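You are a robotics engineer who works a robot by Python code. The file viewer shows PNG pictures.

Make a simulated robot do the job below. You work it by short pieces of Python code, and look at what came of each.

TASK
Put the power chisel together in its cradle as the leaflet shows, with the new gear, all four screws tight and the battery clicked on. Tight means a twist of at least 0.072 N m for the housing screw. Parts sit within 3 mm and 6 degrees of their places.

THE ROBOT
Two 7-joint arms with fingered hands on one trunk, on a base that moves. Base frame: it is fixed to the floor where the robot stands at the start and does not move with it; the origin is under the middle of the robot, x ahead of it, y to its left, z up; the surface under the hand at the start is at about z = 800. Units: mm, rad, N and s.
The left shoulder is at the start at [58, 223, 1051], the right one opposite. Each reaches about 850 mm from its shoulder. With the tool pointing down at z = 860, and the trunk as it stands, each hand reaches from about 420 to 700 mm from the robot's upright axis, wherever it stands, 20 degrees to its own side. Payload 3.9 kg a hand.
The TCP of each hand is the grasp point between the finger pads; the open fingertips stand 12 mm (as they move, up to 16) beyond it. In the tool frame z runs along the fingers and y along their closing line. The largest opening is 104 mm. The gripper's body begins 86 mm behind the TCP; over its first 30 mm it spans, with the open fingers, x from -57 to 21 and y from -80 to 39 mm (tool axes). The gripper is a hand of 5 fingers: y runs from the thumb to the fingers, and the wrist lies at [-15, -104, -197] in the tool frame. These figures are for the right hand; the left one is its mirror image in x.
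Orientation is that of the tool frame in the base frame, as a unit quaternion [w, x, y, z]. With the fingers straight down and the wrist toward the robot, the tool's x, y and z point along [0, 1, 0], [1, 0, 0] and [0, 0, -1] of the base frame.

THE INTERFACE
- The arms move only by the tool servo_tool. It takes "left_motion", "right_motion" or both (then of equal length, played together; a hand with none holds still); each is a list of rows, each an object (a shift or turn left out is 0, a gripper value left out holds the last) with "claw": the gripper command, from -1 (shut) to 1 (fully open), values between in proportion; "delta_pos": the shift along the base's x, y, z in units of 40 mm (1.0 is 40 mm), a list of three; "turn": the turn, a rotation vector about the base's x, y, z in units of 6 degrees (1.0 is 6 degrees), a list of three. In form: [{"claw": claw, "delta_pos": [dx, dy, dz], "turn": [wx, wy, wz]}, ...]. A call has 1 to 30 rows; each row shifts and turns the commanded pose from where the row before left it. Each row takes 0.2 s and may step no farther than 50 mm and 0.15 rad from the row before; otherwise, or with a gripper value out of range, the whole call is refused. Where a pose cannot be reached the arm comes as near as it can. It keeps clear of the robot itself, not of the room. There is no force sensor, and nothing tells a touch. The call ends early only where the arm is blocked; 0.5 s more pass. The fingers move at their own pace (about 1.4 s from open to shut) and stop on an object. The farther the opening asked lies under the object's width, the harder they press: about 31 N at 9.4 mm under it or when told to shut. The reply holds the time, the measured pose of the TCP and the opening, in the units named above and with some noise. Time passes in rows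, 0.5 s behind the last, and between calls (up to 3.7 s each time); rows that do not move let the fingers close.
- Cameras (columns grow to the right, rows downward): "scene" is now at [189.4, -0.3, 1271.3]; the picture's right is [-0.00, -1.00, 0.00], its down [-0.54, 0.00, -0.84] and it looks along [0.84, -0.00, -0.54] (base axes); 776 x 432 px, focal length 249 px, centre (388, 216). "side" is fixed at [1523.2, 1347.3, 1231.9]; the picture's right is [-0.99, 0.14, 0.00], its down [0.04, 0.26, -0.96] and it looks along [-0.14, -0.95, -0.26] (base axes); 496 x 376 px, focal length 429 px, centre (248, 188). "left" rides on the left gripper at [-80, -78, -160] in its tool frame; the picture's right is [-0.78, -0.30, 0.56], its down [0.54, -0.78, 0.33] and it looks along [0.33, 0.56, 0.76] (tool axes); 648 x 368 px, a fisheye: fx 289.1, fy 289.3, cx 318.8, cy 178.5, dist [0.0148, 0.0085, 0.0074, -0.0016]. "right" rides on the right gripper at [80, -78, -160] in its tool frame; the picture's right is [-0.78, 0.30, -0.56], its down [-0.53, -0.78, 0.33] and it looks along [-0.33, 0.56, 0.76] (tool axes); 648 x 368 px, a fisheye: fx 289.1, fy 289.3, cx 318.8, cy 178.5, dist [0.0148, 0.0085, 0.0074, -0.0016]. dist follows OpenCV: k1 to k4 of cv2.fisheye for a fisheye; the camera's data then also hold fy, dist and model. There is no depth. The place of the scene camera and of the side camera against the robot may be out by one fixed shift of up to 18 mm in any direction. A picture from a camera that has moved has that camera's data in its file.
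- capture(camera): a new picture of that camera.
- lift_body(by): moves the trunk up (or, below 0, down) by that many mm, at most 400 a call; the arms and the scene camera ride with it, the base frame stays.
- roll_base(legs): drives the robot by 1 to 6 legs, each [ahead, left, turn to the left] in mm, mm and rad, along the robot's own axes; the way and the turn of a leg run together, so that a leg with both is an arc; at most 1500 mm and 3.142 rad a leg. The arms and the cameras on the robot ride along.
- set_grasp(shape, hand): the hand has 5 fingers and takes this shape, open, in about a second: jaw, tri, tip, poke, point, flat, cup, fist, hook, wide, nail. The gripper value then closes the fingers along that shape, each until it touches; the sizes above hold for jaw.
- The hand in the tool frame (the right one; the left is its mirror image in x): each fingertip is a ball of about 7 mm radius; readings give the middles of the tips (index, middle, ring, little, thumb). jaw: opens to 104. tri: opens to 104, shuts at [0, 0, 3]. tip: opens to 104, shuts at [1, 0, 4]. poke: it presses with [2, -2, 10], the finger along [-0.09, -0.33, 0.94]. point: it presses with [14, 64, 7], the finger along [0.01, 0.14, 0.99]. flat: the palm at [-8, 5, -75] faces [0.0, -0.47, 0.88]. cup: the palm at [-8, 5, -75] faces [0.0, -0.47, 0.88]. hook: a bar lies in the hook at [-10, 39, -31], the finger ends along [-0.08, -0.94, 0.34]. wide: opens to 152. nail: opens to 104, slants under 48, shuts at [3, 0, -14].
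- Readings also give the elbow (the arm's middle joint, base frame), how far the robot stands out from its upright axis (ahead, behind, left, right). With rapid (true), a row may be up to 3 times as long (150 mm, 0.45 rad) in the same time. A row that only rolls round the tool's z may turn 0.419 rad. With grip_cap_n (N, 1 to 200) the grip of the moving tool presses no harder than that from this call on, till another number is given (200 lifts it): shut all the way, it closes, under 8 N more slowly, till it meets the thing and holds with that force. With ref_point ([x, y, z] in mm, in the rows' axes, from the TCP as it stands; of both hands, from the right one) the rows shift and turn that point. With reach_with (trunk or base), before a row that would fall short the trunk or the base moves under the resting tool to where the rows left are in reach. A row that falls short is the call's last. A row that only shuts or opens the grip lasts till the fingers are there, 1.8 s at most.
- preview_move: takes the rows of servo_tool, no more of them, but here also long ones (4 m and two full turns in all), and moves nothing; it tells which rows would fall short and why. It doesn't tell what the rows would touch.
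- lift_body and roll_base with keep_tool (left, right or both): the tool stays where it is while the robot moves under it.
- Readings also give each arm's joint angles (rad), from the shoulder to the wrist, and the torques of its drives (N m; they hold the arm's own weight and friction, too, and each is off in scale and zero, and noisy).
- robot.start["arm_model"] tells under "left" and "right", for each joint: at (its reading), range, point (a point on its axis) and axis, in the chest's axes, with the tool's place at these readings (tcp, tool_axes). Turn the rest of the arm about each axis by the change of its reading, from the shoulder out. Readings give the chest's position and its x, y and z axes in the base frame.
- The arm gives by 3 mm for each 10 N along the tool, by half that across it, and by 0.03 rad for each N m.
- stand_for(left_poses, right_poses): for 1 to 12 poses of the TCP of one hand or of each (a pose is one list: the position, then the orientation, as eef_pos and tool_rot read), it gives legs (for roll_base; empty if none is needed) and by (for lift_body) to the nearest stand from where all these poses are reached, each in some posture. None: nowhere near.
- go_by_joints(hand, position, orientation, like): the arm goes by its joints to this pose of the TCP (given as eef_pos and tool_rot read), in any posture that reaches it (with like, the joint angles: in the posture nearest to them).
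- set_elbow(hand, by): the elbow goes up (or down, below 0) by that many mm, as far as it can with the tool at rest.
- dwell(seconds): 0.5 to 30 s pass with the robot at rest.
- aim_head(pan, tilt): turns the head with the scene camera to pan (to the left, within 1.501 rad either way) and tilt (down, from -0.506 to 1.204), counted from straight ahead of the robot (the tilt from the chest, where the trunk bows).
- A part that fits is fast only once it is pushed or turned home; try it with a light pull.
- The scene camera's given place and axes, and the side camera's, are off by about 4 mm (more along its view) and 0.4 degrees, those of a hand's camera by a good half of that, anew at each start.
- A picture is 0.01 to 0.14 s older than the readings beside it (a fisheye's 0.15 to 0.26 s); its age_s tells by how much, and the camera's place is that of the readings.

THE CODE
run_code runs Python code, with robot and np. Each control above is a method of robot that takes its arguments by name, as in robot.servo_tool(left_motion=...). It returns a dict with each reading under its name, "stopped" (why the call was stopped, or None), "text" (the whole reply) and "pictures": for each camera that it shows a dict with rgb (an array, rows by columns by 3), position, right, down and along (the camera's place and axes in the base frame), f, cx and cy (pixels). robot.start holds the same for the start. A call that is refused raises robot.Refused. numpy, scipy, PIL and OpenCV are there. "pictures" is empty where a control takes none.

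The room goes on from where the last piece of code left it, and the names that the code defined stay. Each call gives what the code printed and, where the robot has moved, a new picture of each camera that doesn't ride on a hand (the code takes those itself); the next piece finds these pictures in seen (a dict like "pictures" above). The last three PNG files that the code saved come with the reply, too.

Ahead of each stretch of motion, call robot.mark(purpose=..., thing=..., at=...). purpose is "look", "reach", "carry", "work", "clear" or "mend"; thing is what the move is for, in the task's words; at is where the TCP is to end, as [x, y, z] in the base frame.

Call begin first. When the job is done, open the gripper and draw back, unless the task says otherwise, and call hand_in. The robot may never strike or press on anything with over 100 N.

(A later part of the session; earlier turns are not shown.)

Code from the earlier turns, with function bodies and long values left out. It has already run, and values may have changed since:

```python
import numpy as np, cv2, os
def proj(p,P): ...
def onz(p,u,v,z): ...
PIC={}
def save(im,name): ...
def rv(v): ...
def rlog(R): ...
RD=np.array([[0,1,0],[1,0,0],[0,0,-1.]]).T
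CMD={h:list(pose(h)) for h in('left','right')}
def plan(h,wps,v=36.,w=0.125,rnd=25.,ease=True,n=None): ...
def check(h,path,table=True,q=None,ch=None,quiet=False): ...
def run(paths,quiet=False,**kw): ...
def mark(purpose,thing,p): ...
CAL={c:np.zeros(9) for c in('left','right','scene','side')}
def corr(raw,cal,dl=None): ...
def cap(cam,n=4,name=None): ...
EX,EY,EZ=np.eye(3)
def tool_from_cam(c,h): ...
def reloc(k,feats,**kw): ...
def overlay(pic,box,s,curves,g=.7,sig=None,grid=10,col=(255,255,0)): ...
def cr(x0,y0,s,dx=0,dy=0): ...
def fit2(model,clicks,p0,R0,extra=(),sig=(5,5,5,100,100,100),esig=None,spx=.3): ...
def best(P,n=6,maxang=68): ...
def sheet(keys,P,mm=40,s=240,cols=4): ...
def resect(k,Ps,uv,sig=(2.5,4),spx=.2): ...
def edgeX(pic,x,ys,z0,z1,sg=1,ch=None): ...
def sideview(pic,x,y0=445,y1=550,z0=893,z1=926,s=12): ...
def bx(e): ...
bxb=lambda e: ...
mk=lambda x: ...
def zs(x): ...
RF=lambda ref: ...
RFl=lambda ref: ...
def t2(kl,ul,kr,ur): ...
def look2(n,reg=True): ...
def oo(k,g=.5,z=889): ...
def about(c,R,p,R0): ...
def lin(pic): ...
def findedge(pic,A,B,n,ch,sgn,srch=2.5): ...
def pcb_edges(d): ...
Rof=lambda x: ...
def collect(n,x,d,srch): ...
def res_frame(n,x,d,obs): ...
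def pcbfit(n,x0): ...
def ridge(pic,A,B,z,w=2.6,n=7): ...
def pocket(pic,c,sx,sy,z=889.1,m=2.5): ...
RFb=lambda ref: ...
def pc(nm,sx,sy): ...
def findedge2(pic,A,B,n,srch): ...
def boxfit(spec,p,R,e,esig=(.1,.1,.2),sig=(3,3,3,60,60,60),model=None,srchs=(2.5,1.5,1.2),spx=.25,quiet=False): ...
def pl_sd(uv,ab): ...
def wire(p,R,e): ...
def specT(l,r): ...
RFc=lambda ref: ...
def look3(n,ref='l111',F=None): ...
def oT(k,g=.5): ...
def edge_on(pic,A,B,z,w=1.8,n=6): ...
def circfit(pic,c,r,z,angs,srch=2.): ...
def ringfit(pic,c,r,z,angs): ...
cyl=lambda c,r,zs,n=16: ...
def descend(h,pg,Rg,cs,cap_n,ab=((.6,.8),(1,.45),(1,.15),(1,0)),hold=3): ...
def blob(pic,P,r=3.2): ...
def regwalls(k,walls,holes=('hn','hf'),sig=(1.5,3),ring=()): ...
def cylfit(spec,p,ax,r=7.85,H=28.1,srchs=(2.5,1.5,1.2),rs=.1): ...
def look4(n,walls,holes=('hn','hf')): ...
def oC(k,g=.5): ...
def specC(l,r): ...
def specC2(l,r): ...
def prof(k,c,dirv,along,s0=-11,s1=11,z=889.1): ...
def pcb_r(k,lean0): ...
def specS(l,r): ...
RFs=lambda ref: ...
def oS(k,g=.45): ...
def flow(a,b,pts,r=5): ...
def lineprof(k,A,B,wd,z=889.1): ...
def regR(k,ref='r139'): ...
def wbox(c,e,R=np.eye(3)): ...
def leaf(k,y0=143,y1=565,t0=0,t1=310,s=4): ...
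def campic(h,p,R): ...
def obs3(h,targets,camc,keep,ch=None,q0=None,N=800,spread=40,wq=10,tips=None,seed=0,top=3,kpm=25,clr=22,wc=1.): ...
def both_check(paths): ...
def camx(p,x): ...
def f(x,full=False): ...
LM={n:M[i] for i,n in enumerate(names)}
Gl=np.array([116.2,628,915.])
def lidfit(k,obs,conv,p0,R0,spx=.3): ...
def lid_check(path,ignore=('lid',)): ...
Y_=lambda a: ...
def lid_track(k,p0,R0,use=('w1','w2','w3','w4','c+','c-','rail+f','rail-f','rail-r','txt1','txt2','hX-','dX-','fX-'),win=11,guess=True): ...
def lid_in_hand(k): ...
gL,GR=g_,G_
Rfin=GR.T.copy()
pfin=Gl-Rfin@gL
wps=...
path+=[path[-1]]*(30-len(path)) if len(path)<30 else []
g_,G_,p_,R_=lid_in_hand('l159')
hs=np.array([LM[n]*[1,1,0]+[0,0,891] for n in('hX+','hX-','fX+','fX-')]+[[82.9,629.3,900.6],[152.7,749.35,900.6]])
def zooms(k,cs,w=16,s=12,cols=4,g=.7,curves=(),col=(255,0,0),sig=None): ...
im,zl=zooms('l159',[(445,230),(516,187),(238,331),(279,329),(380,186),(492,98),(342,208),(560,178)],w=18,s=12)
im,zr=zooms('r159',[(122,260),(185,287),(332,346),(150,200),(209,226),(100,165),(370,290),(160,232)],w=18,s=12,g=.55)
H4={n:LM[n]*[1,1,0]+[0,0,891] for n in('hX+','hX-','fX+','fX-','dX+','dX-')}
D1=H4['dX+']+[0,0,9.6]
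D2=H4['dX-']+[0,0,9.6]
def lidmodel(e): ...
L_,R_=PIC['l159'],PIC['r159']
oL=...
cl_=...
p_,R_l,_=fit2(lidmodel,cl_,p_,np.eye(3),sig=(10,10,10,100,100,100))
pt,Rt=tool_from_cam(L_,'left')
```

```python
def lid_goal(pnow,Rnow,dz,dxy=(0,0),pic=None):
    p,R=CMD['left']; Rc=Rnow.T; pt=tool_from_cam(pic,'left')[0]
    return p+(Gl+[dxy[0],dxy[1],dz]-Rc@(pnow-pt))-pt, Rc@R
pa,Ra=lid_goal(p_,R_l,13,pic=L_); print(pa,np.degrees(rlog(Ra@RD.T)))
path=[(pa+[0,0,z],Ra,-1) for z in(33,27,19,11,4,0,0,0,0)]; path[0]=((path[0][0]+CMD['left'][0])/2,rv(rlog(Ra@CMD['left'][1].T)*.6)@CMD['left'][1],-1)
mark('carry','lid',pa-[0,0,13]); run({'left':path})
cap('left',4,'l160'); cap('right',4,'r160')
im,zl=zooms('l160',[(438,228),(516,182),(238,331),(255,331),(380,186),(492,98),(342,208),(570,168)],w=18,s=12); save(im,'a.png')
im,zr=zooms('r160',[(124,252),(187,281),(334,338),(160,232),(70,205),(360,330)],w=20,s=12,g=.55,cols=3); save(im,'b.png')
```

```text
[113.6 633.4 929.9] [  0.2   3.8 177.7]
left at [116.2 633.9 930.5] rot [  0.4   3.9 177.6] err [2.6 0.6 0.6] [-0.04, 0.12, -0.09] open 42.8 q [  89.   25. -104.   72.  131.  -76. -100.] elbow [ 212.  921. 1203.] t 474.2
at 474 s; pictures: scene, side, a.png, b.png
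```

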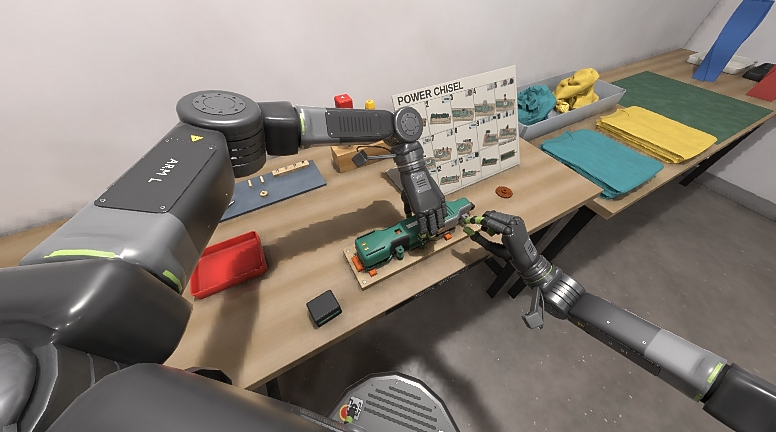

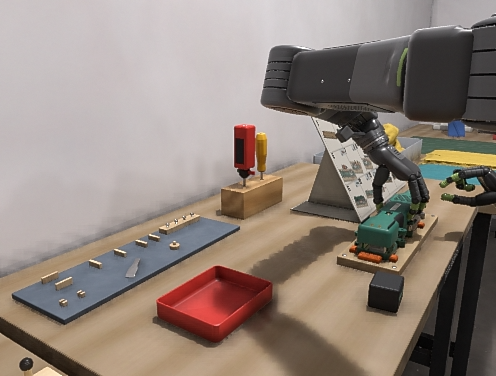

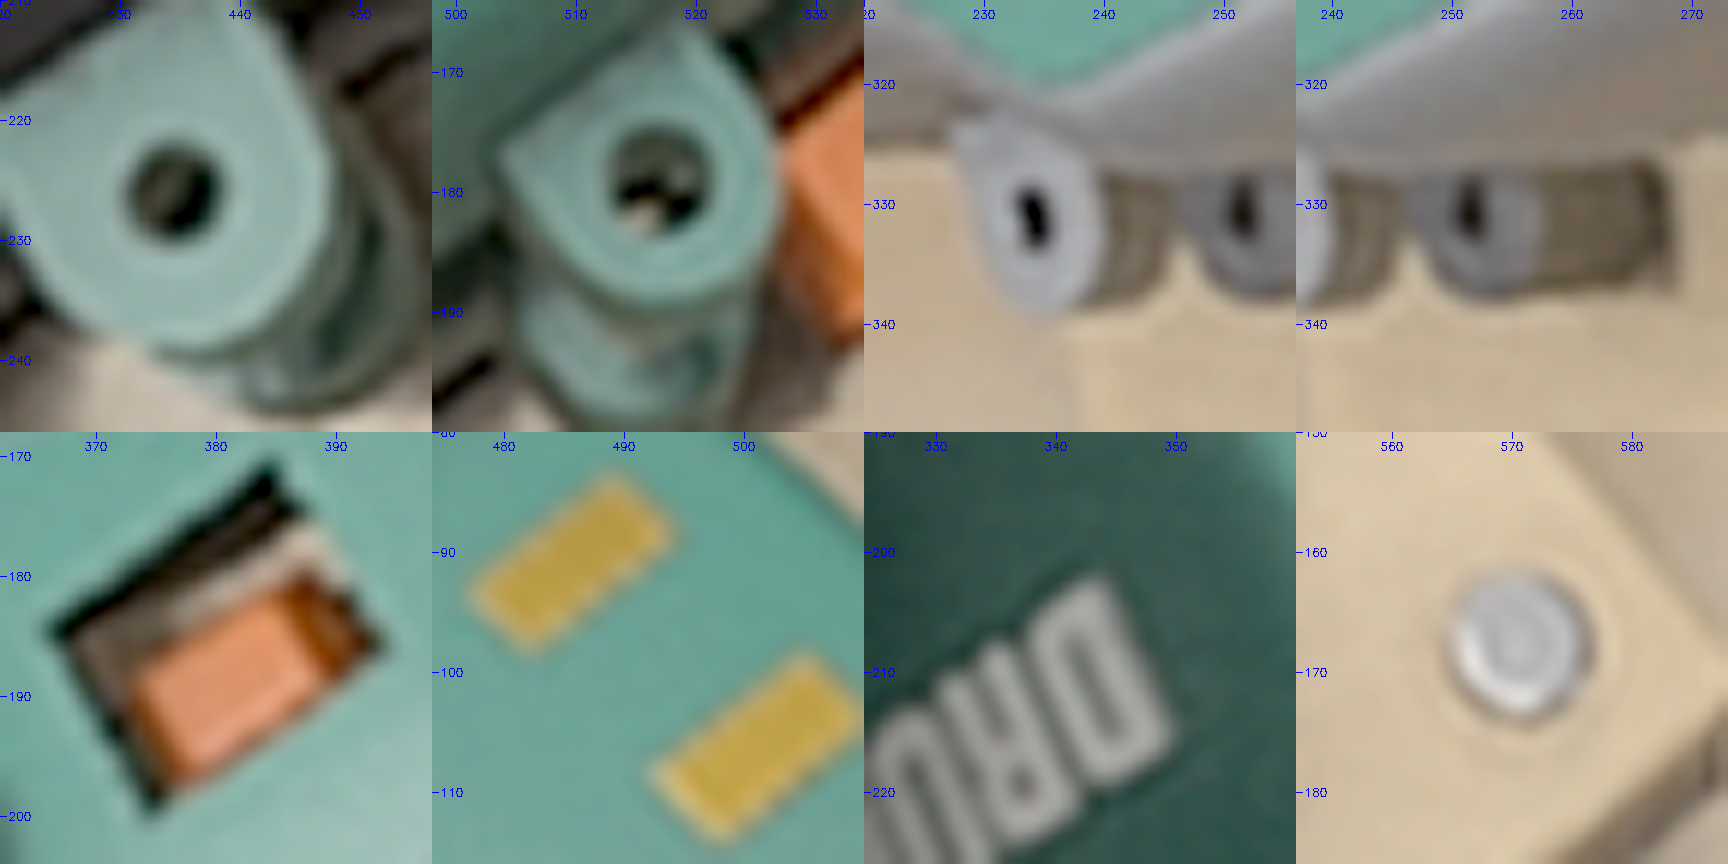

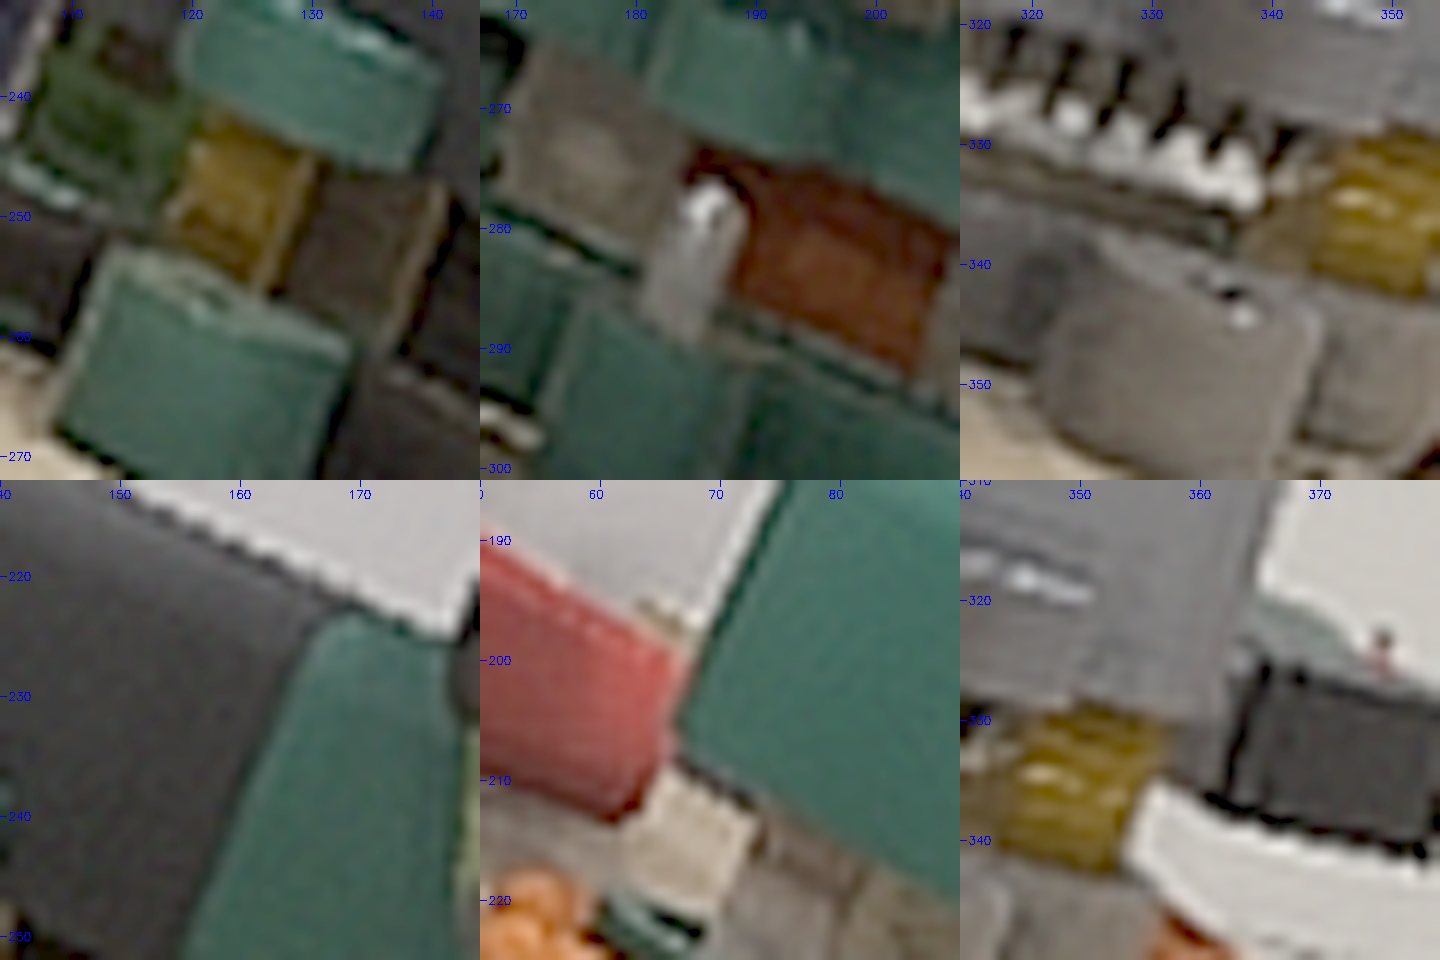

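```python
gL,GR=Rt.T@(p_-pt),Rt.T@R_l
c59=cr(200,20,3.5)
cf=[onz(PIC['l159'],*uv,z) for uv,z in zip(c59([(1262,553),(250,1166),(1316,565),(240,1198),(470,1045),(1180,590),(1160,620)]),(877.3,877.3,876.8,876.8,884,886,886))]; print(np.round(cf,1))
reloc('l160',[(PIC['l159'],np.array(P),EY,EX,7) for P in cf+[H4['fX-']]],sig=(2.5,2.5))
pt,Rt=tool_from_cam(PIC['l160'],'left'); p_,R_l=pt+Rt@gL,Rt@GR; print(p_,np.degrees(rlog(R_l)))
for n in('dX+','dX-','fX+','w1'): print(n,p_+R_l@(H4.get(n,LM[n])-Gl)-H4.get(n,LM[n]))
print(proj(PIC['l160'],np.array([D2,H4['fX-']])),zl([(645,218),(1241,210)]))
resect('r160',[H4['hX+'],D1,H4['dX+'],H4['fX+']],zr([(208,300),(716,180),(674,322),(1226,291)]),sig=(2,4),spx=.3)
ring=lambda c,r,n=24:np.array([c+[r*np.cos(a),r*np.sin(a),0] for a in np.linspace(0,2*np.pi,n,endpoint=False)])
T_=lambda P:p_+(P-Gl)@R_l.T
cv_=[T_(ring(H4['dX+'],7.5)),T_(ring(LM['dX+'],7.5)),T_(ring(H4['hX+'],9.3)),T_(ring(LM['hX+'],9.3)),ring(H4['dX+'],7.5),ring(H4['hX+'],9.3),T_(H4['dX+']),D1]
im,_=zooms('r160',[(124,252),(187,277)],w=24,s=16,g=.55,cols=2,curves=cv_,col=(255,255,0)); save(im,'b.png')
```

```text
[[161.4 793.4 877.3]
 [163.3 463.5 877.3]
 [171.9 802.3 876.8]
 [172.1 454.2 876.8]
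 [157.5 560.9 884. ]
 [157.3 769.3 886. ]
 [159.8 761.2 886. ]]
localize 5 of 8 med 0.19 max 1.93 shift [ 0.6 -1.2 -1.5] mrad [-0.8 -0.1  0.4]
[115.9 629.4 928.7] [-0.1 -0.1 -0.3]
dX+ [-0.3  1.5 13.6]
dX- [ 0.3  1.2 13.4]
fX+ [-0.9  1.5 14. ]
w1 [-0.   1.5 13.5]
[[514.9 185.6]
 [251.8 331.6]] [(515.75, 182.16666666666666), (251.41666666666666, 330.5)]
resect [ 1.7 -1.  -1.3 -2.1  0.7  0.8] [[-0.0, -0.5], [0.3, 1.3], [-0.2, 0.2], [-0.0, -0.3]]
at 474 s; pictures: b.png
```

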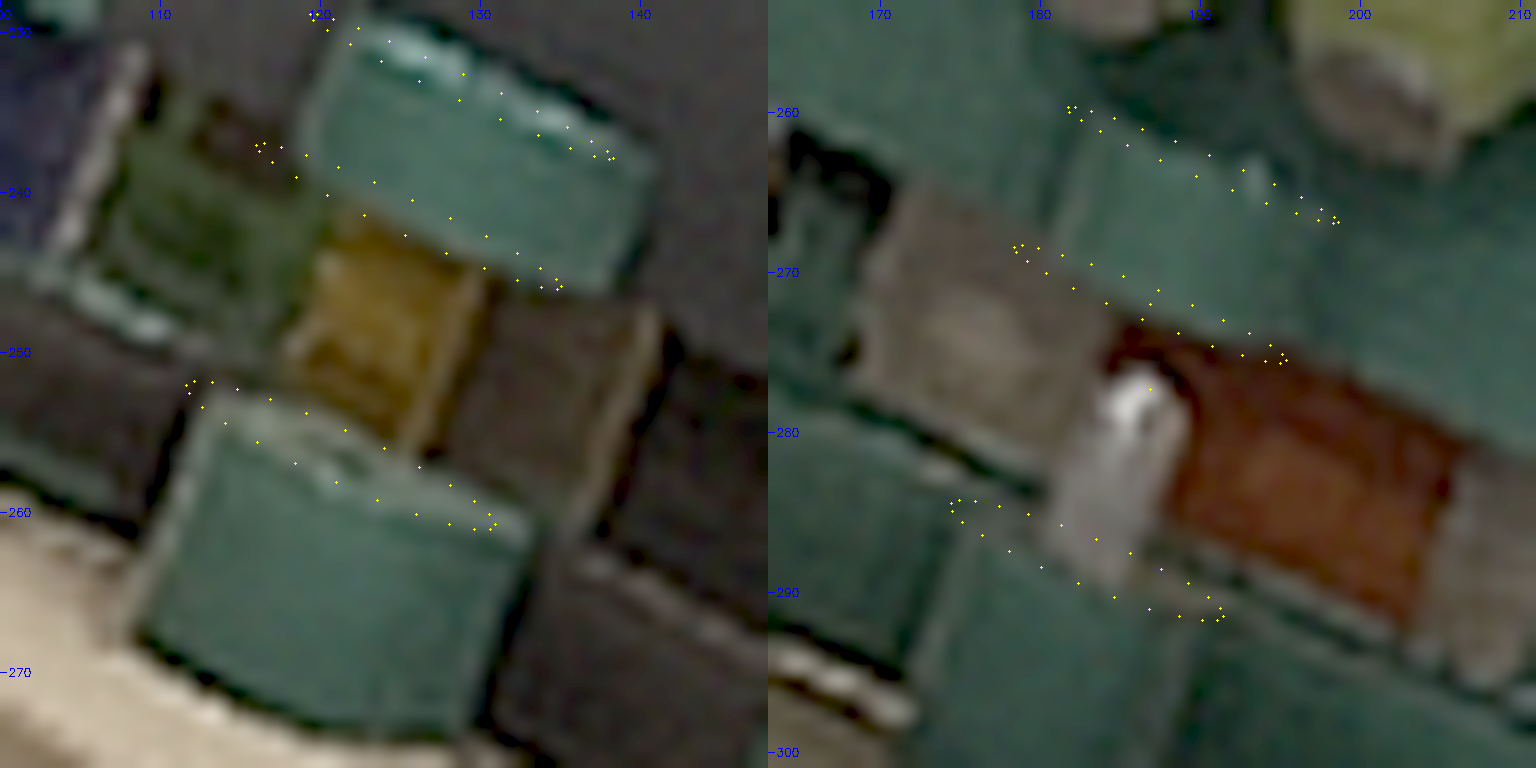

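```python
u160=zl([(1520,645),(1241,210)])
im,z1=zooms('l159',[(271,353),(560,178),(334,318),(533,188)],w=16,s=12); im2,z2=zooms('l160',[proj(PIC['l160'],P) for P in(cf[1],cf[0],cf[4],cf[5])],w=16,s=12)
save(np.vstack([im,im2]),'a.png')
```

```text
at 474 s; pictures: a.png
```

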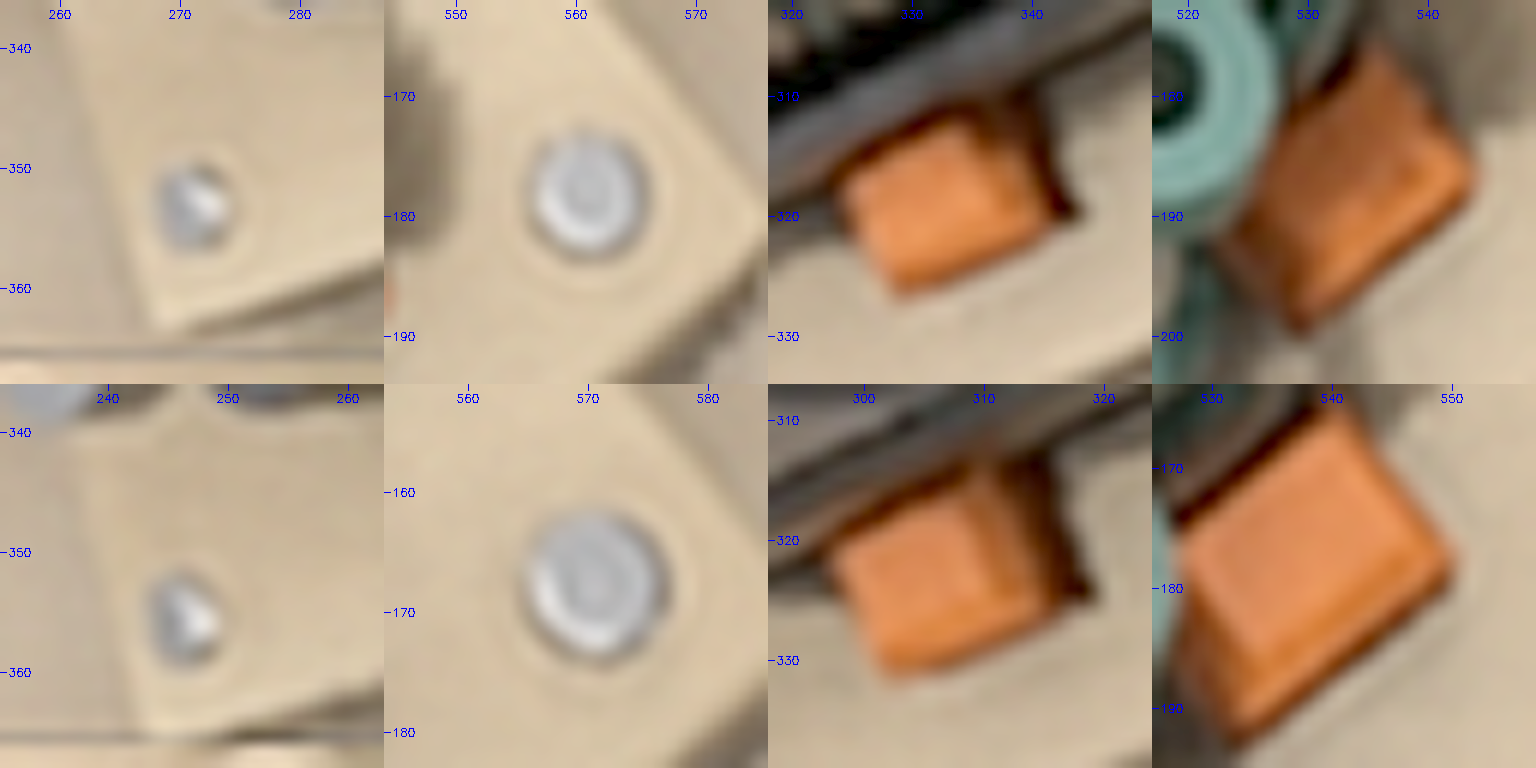

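```python
for zc in(877.3,875.5):
    S1=onz(PIC['l159'],*z1([(193,208)])[0],zc); S2=onz(PIC['l159'],*z1([(588,198)])[0],zc)
    PIC['l160'].update(corr(PIC['l160']['raw'],CAL['left']))
    resect('l160',[S1,S2,H4['fX-']],z2([(186,619-384),(597,588-384)])+[u160[1]],sig=(2.5,2.5),spx=.2)
    pt,Rt=tool_from_cam(PIC['l160'],'left'); p_,R_l=pt+Rt@gL,Rt@GR; print(p_,np.degrees(rlog(R_l)))
    for n in('dX+','dX-','fX+'): print(n,p_+R_l@(H4[n]-Gl)-H4[n])
    print(proj(PIC['l160'],D2))
```

```text
resect [ 0.8 -1.6 -1.6  0.1 -0.   3.3] [[-0.1, -0.1], [-0.0, -0.0], [0.1, 0.3]]
[116.3 629.  928.5] [-0.1 -0.  -0.1]
dX+ [ 0.1  1.  13.4]
dX- [ 0.3  0.9 13.3]
fX+ [-0.1  1.  13.7]
[515.3 185.2]
resect [ 0.8 -1.7 -1.7  0.7  0.2  3.2] [[0.0, -0.2], [-0.0, -0.0], [-0.0, 0.3]]
[116.3 629.  928.4] [-0.1 -0.  -0.1]
dX+ [ 0.1  1.  13.4]
dX- [ 0.3  0.9 13.3]
fX+ [-0.2  1.  13.5]
[515.3 185.2]
at 474 s; pictures: none, as the robot has not moved
```

```python
pa,Ra=CMD['left'][0].copy(),CMD['left'][1].copy()
path=[(pa+[-.2,-1.1,-z],Ra,-1) for z in(1.2,3,5,7.5,10,12.5,14,14,14)]
mark('carry','lid',path[-1][0]); run({'left':path})
cap('left',4,'l161'); cap('right',4,'r161')
im,zl=zooms('l161',[(438,228),(516,182),(238,331),(380,186)],w=18,s=12); save(im,'a.png')
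save(overlay(PIC['r161'],(30,170,400,368),4.5,[],g=.6),'b.png')
```

```text
left at [114.2 632.6 915.9] rot [  0.3   4.1 177.6] err [ 0.8  0.3 -0. ] [-0.19, 0.06, -0.08] open 42.8 q [  87.   24. -104.   71.  130.  -76. -101.] elbow [ 210.  917. 1196.] t 476.1
at 476 s; pictures: scene, side, a.png, b.png
```

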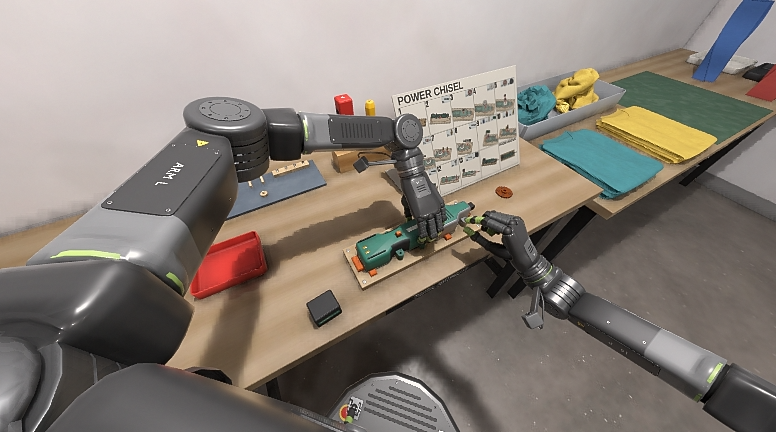

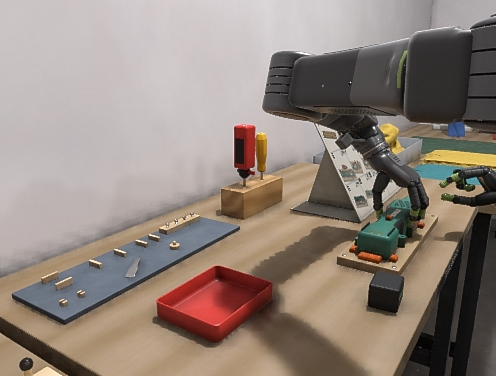

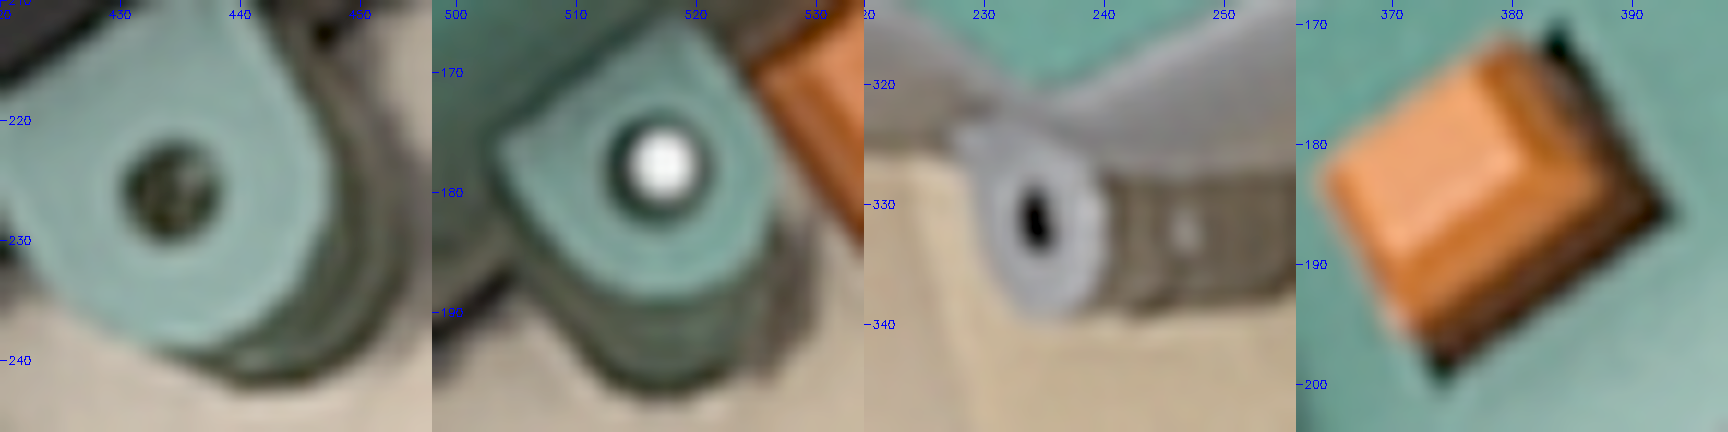

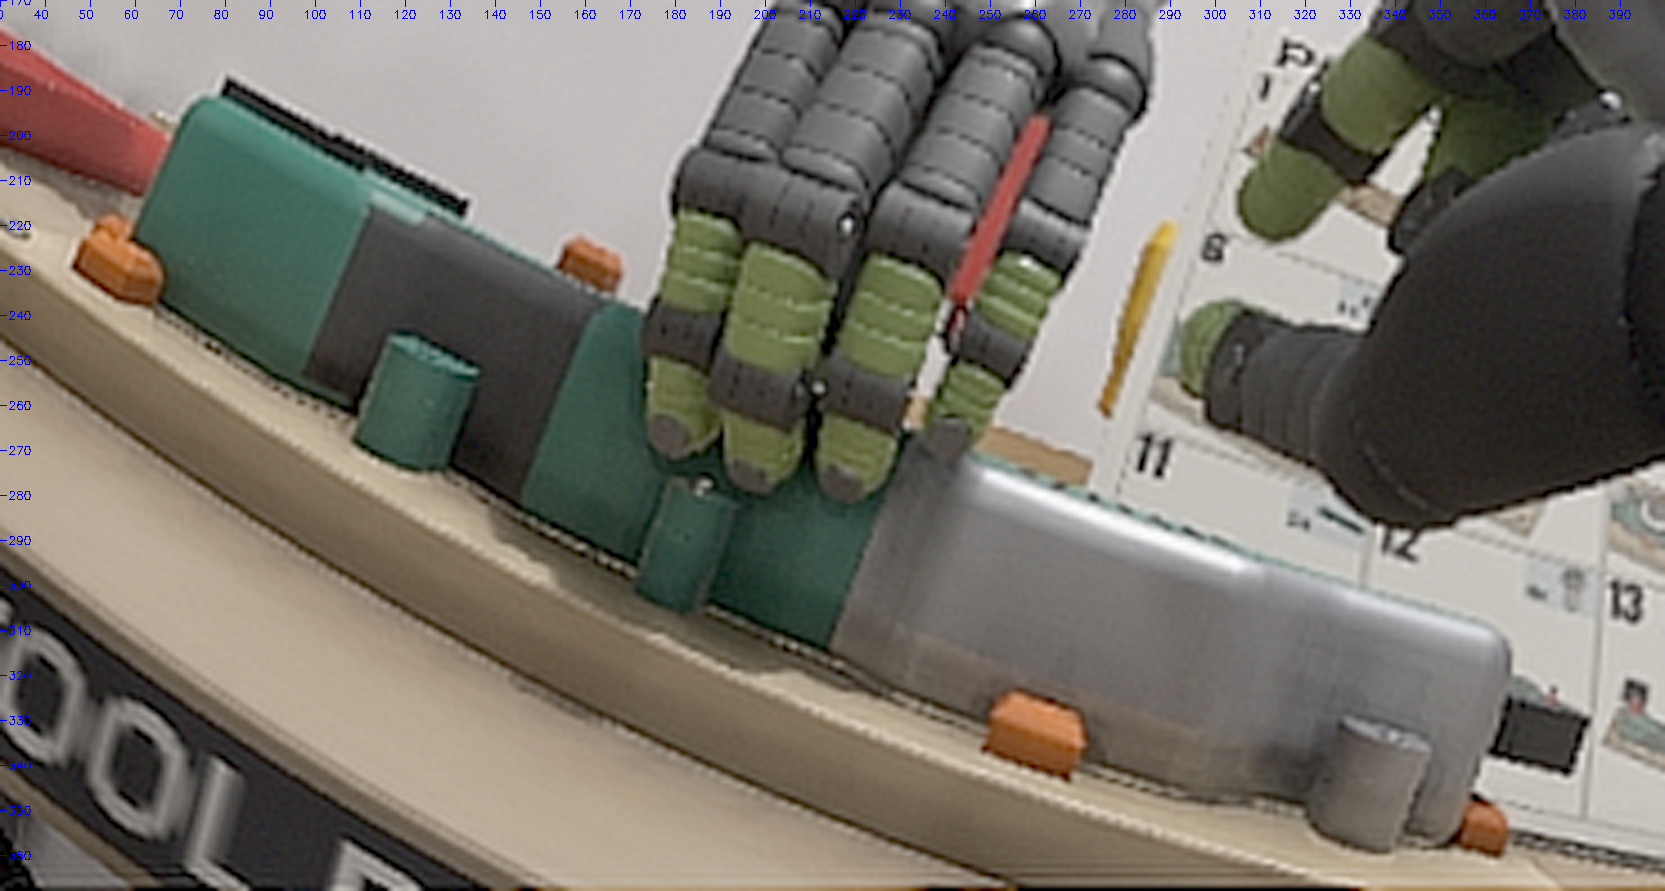

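```python
for P in ([512,630,950],[512,630,1030],[510,540,980]):
    print(P,[(float(a),b) for a,b in best(np.array(P,float),16)])
save(sheet(best(np.array([512,630,955.]),12),[512,630,955],mm=55,s=420,cols=4),'a.png')
save(sheet(best(np.array([512,610,1020.]),12),[512,600,1000],mm=110,s=420,cols=4),'b.png')
```

```text
[512, 630, 950] [(0.9, 'l117'), (0.91, 'l118'), (0.94, 'l119'), (0.99, 'l156'), (1.48, 'l45'), (1.54, 'l46'), (1.54, 'l50'), (1.54, 'l51'), (1.54, 'l52'), (1.54, 'l53'), (1.54, 'l54'), (1.54, 'l55'), (1.54, 'l57'), (1.54, 'l58'), (1.54, 'l60'), (1.54, 'l61')]
[512, 630, 1030] [(1.41, 'l45'), (1.47, 'l46'), (1.47, 'l47'), (1.47, 'l48'), (1.47, 'l49'), (1.47, 'l50'), (1.47, 'l51'), (1.47, 'l52'), (1.47, 'l53'), (1.47, 'l54'), (1.47, 'l55'), (1.47, 'l56'), (1.47, 'l57'), (1.47, 'l58'), (1.47, 'l59'), (1.47, 'l60')]
[510, 540, 980] [(1.53, 'l46'), (1.53, 'l47'), (1.53, 'l48'), (1.53, 'l49'), (1.53, 'l50'), (1.53, 'l51'), (1.53, 'l52'), (1.53, 'l53'), (1.53, 'l54'), (1.53, 'l55'), (1.53, 'l56'), (1.53, 'l57'), (1.53, 'l58'), (1.53, 'l59'), (1.53, 'l60'), (1.53, 'l61')]
at 476 s; pictures: a.png, b.png
```

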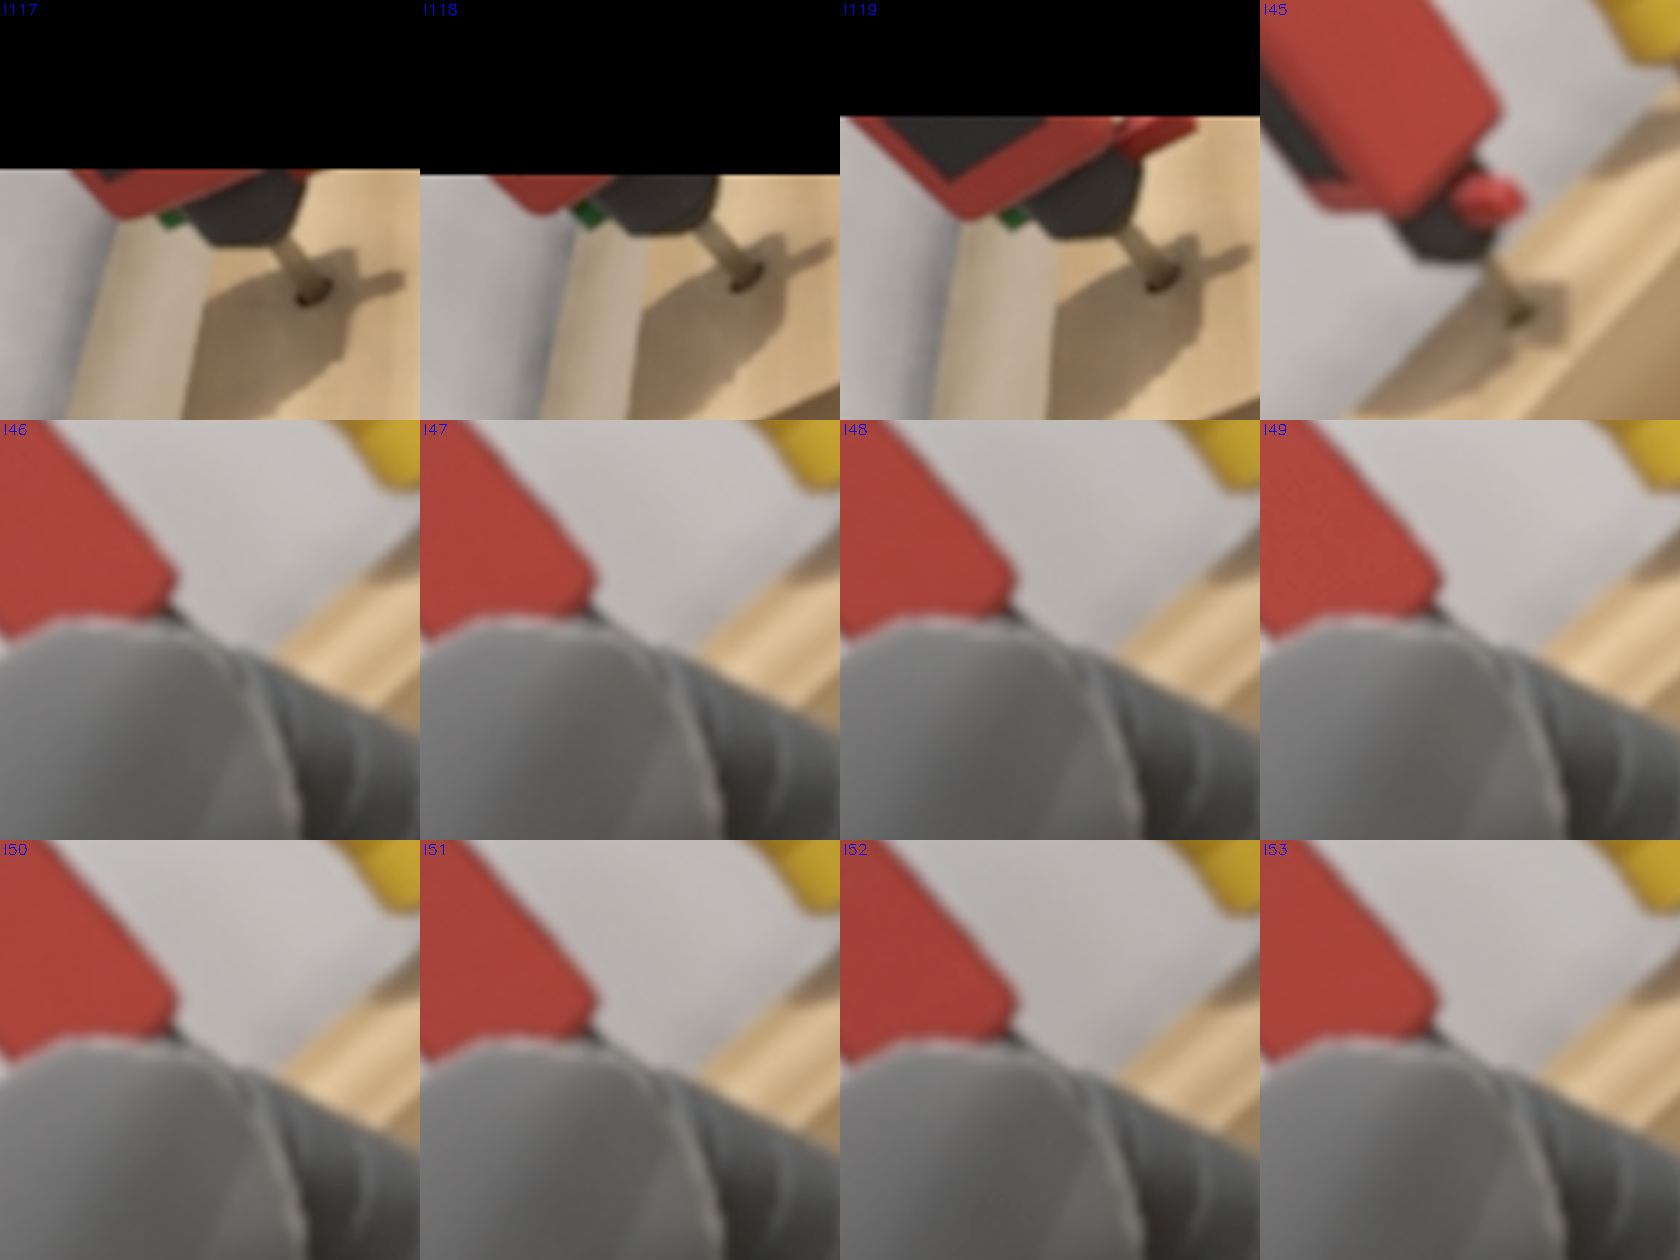

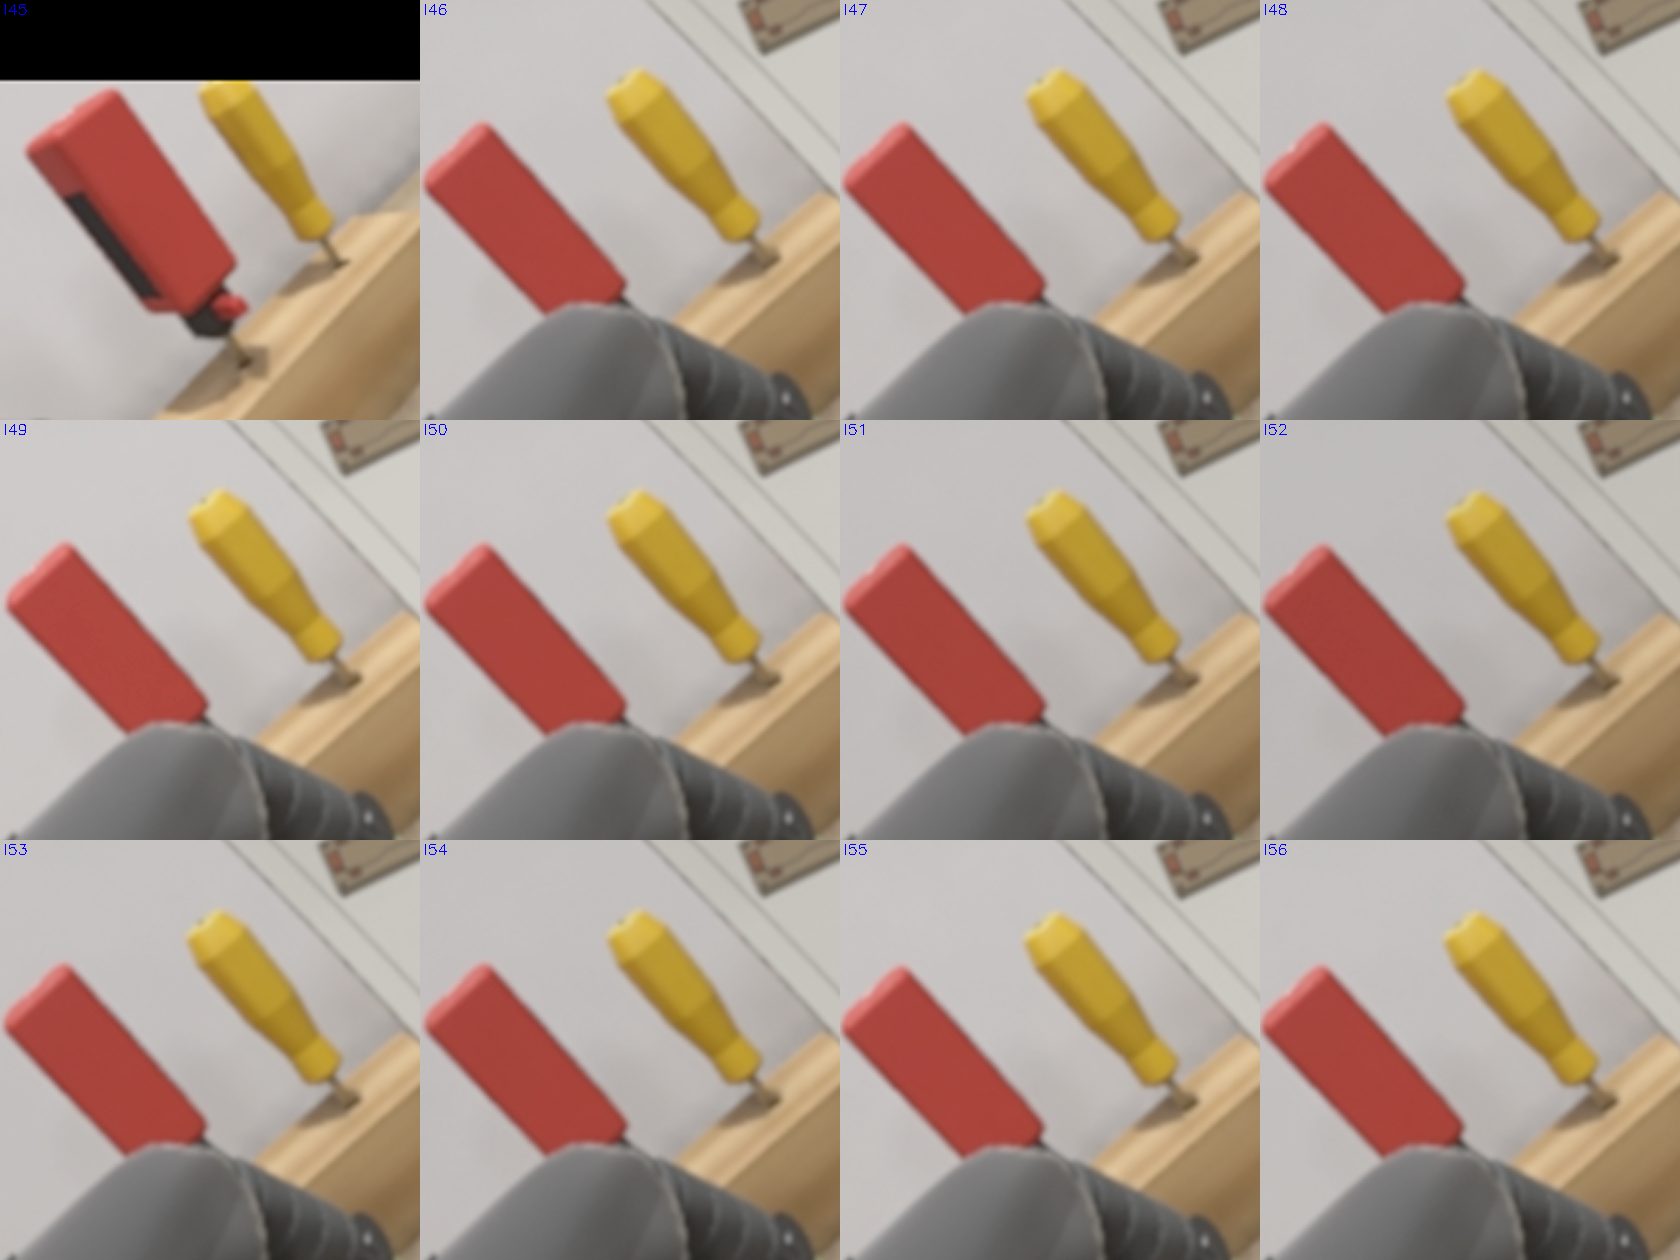

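```python
cap('side',8,'d15'); cap('scene',8,'s14')
ims=[overlay(PIC['l45'],(220,0,340,120),6,[],g=.8), overlay(PIC['r156'],(190,170,310,290),6,[],g=.8)]
ims2=[overlay(PIC['l156'],(350,0,470,120),6,[],g=.8), overlay(PIC['l108'],(400,0,520,120),6,[],g=.8)]
save(np.vstack([np.hstack(ims),np.hstack(ims2)]),'a.png')
save(np.hstack([overlay(PIC['d15'],(200,110,300,230),7,[],g=.8),overlay(PIC['l119'],(230,0,350,120),7,[],g=.8)]),'b.png')
print([(k,PIC[k]['position'].round()) for k in('l45','r156','l156','l108','l119','d15')])
```

```text
[('l45', array([ 156.,  811., 1104.])), ('r156', array([-154.,  567.,  933.])), ('l156', array([ 289.,  697., 1119.])), ('l108', array([ 377.,  728., 1077.])), ('l119', array([ 407.,  848., 1073.])), ('d15', array([ -98., 1513., 1222.]))]
at 476 s; pictures: a.png, b.png
```

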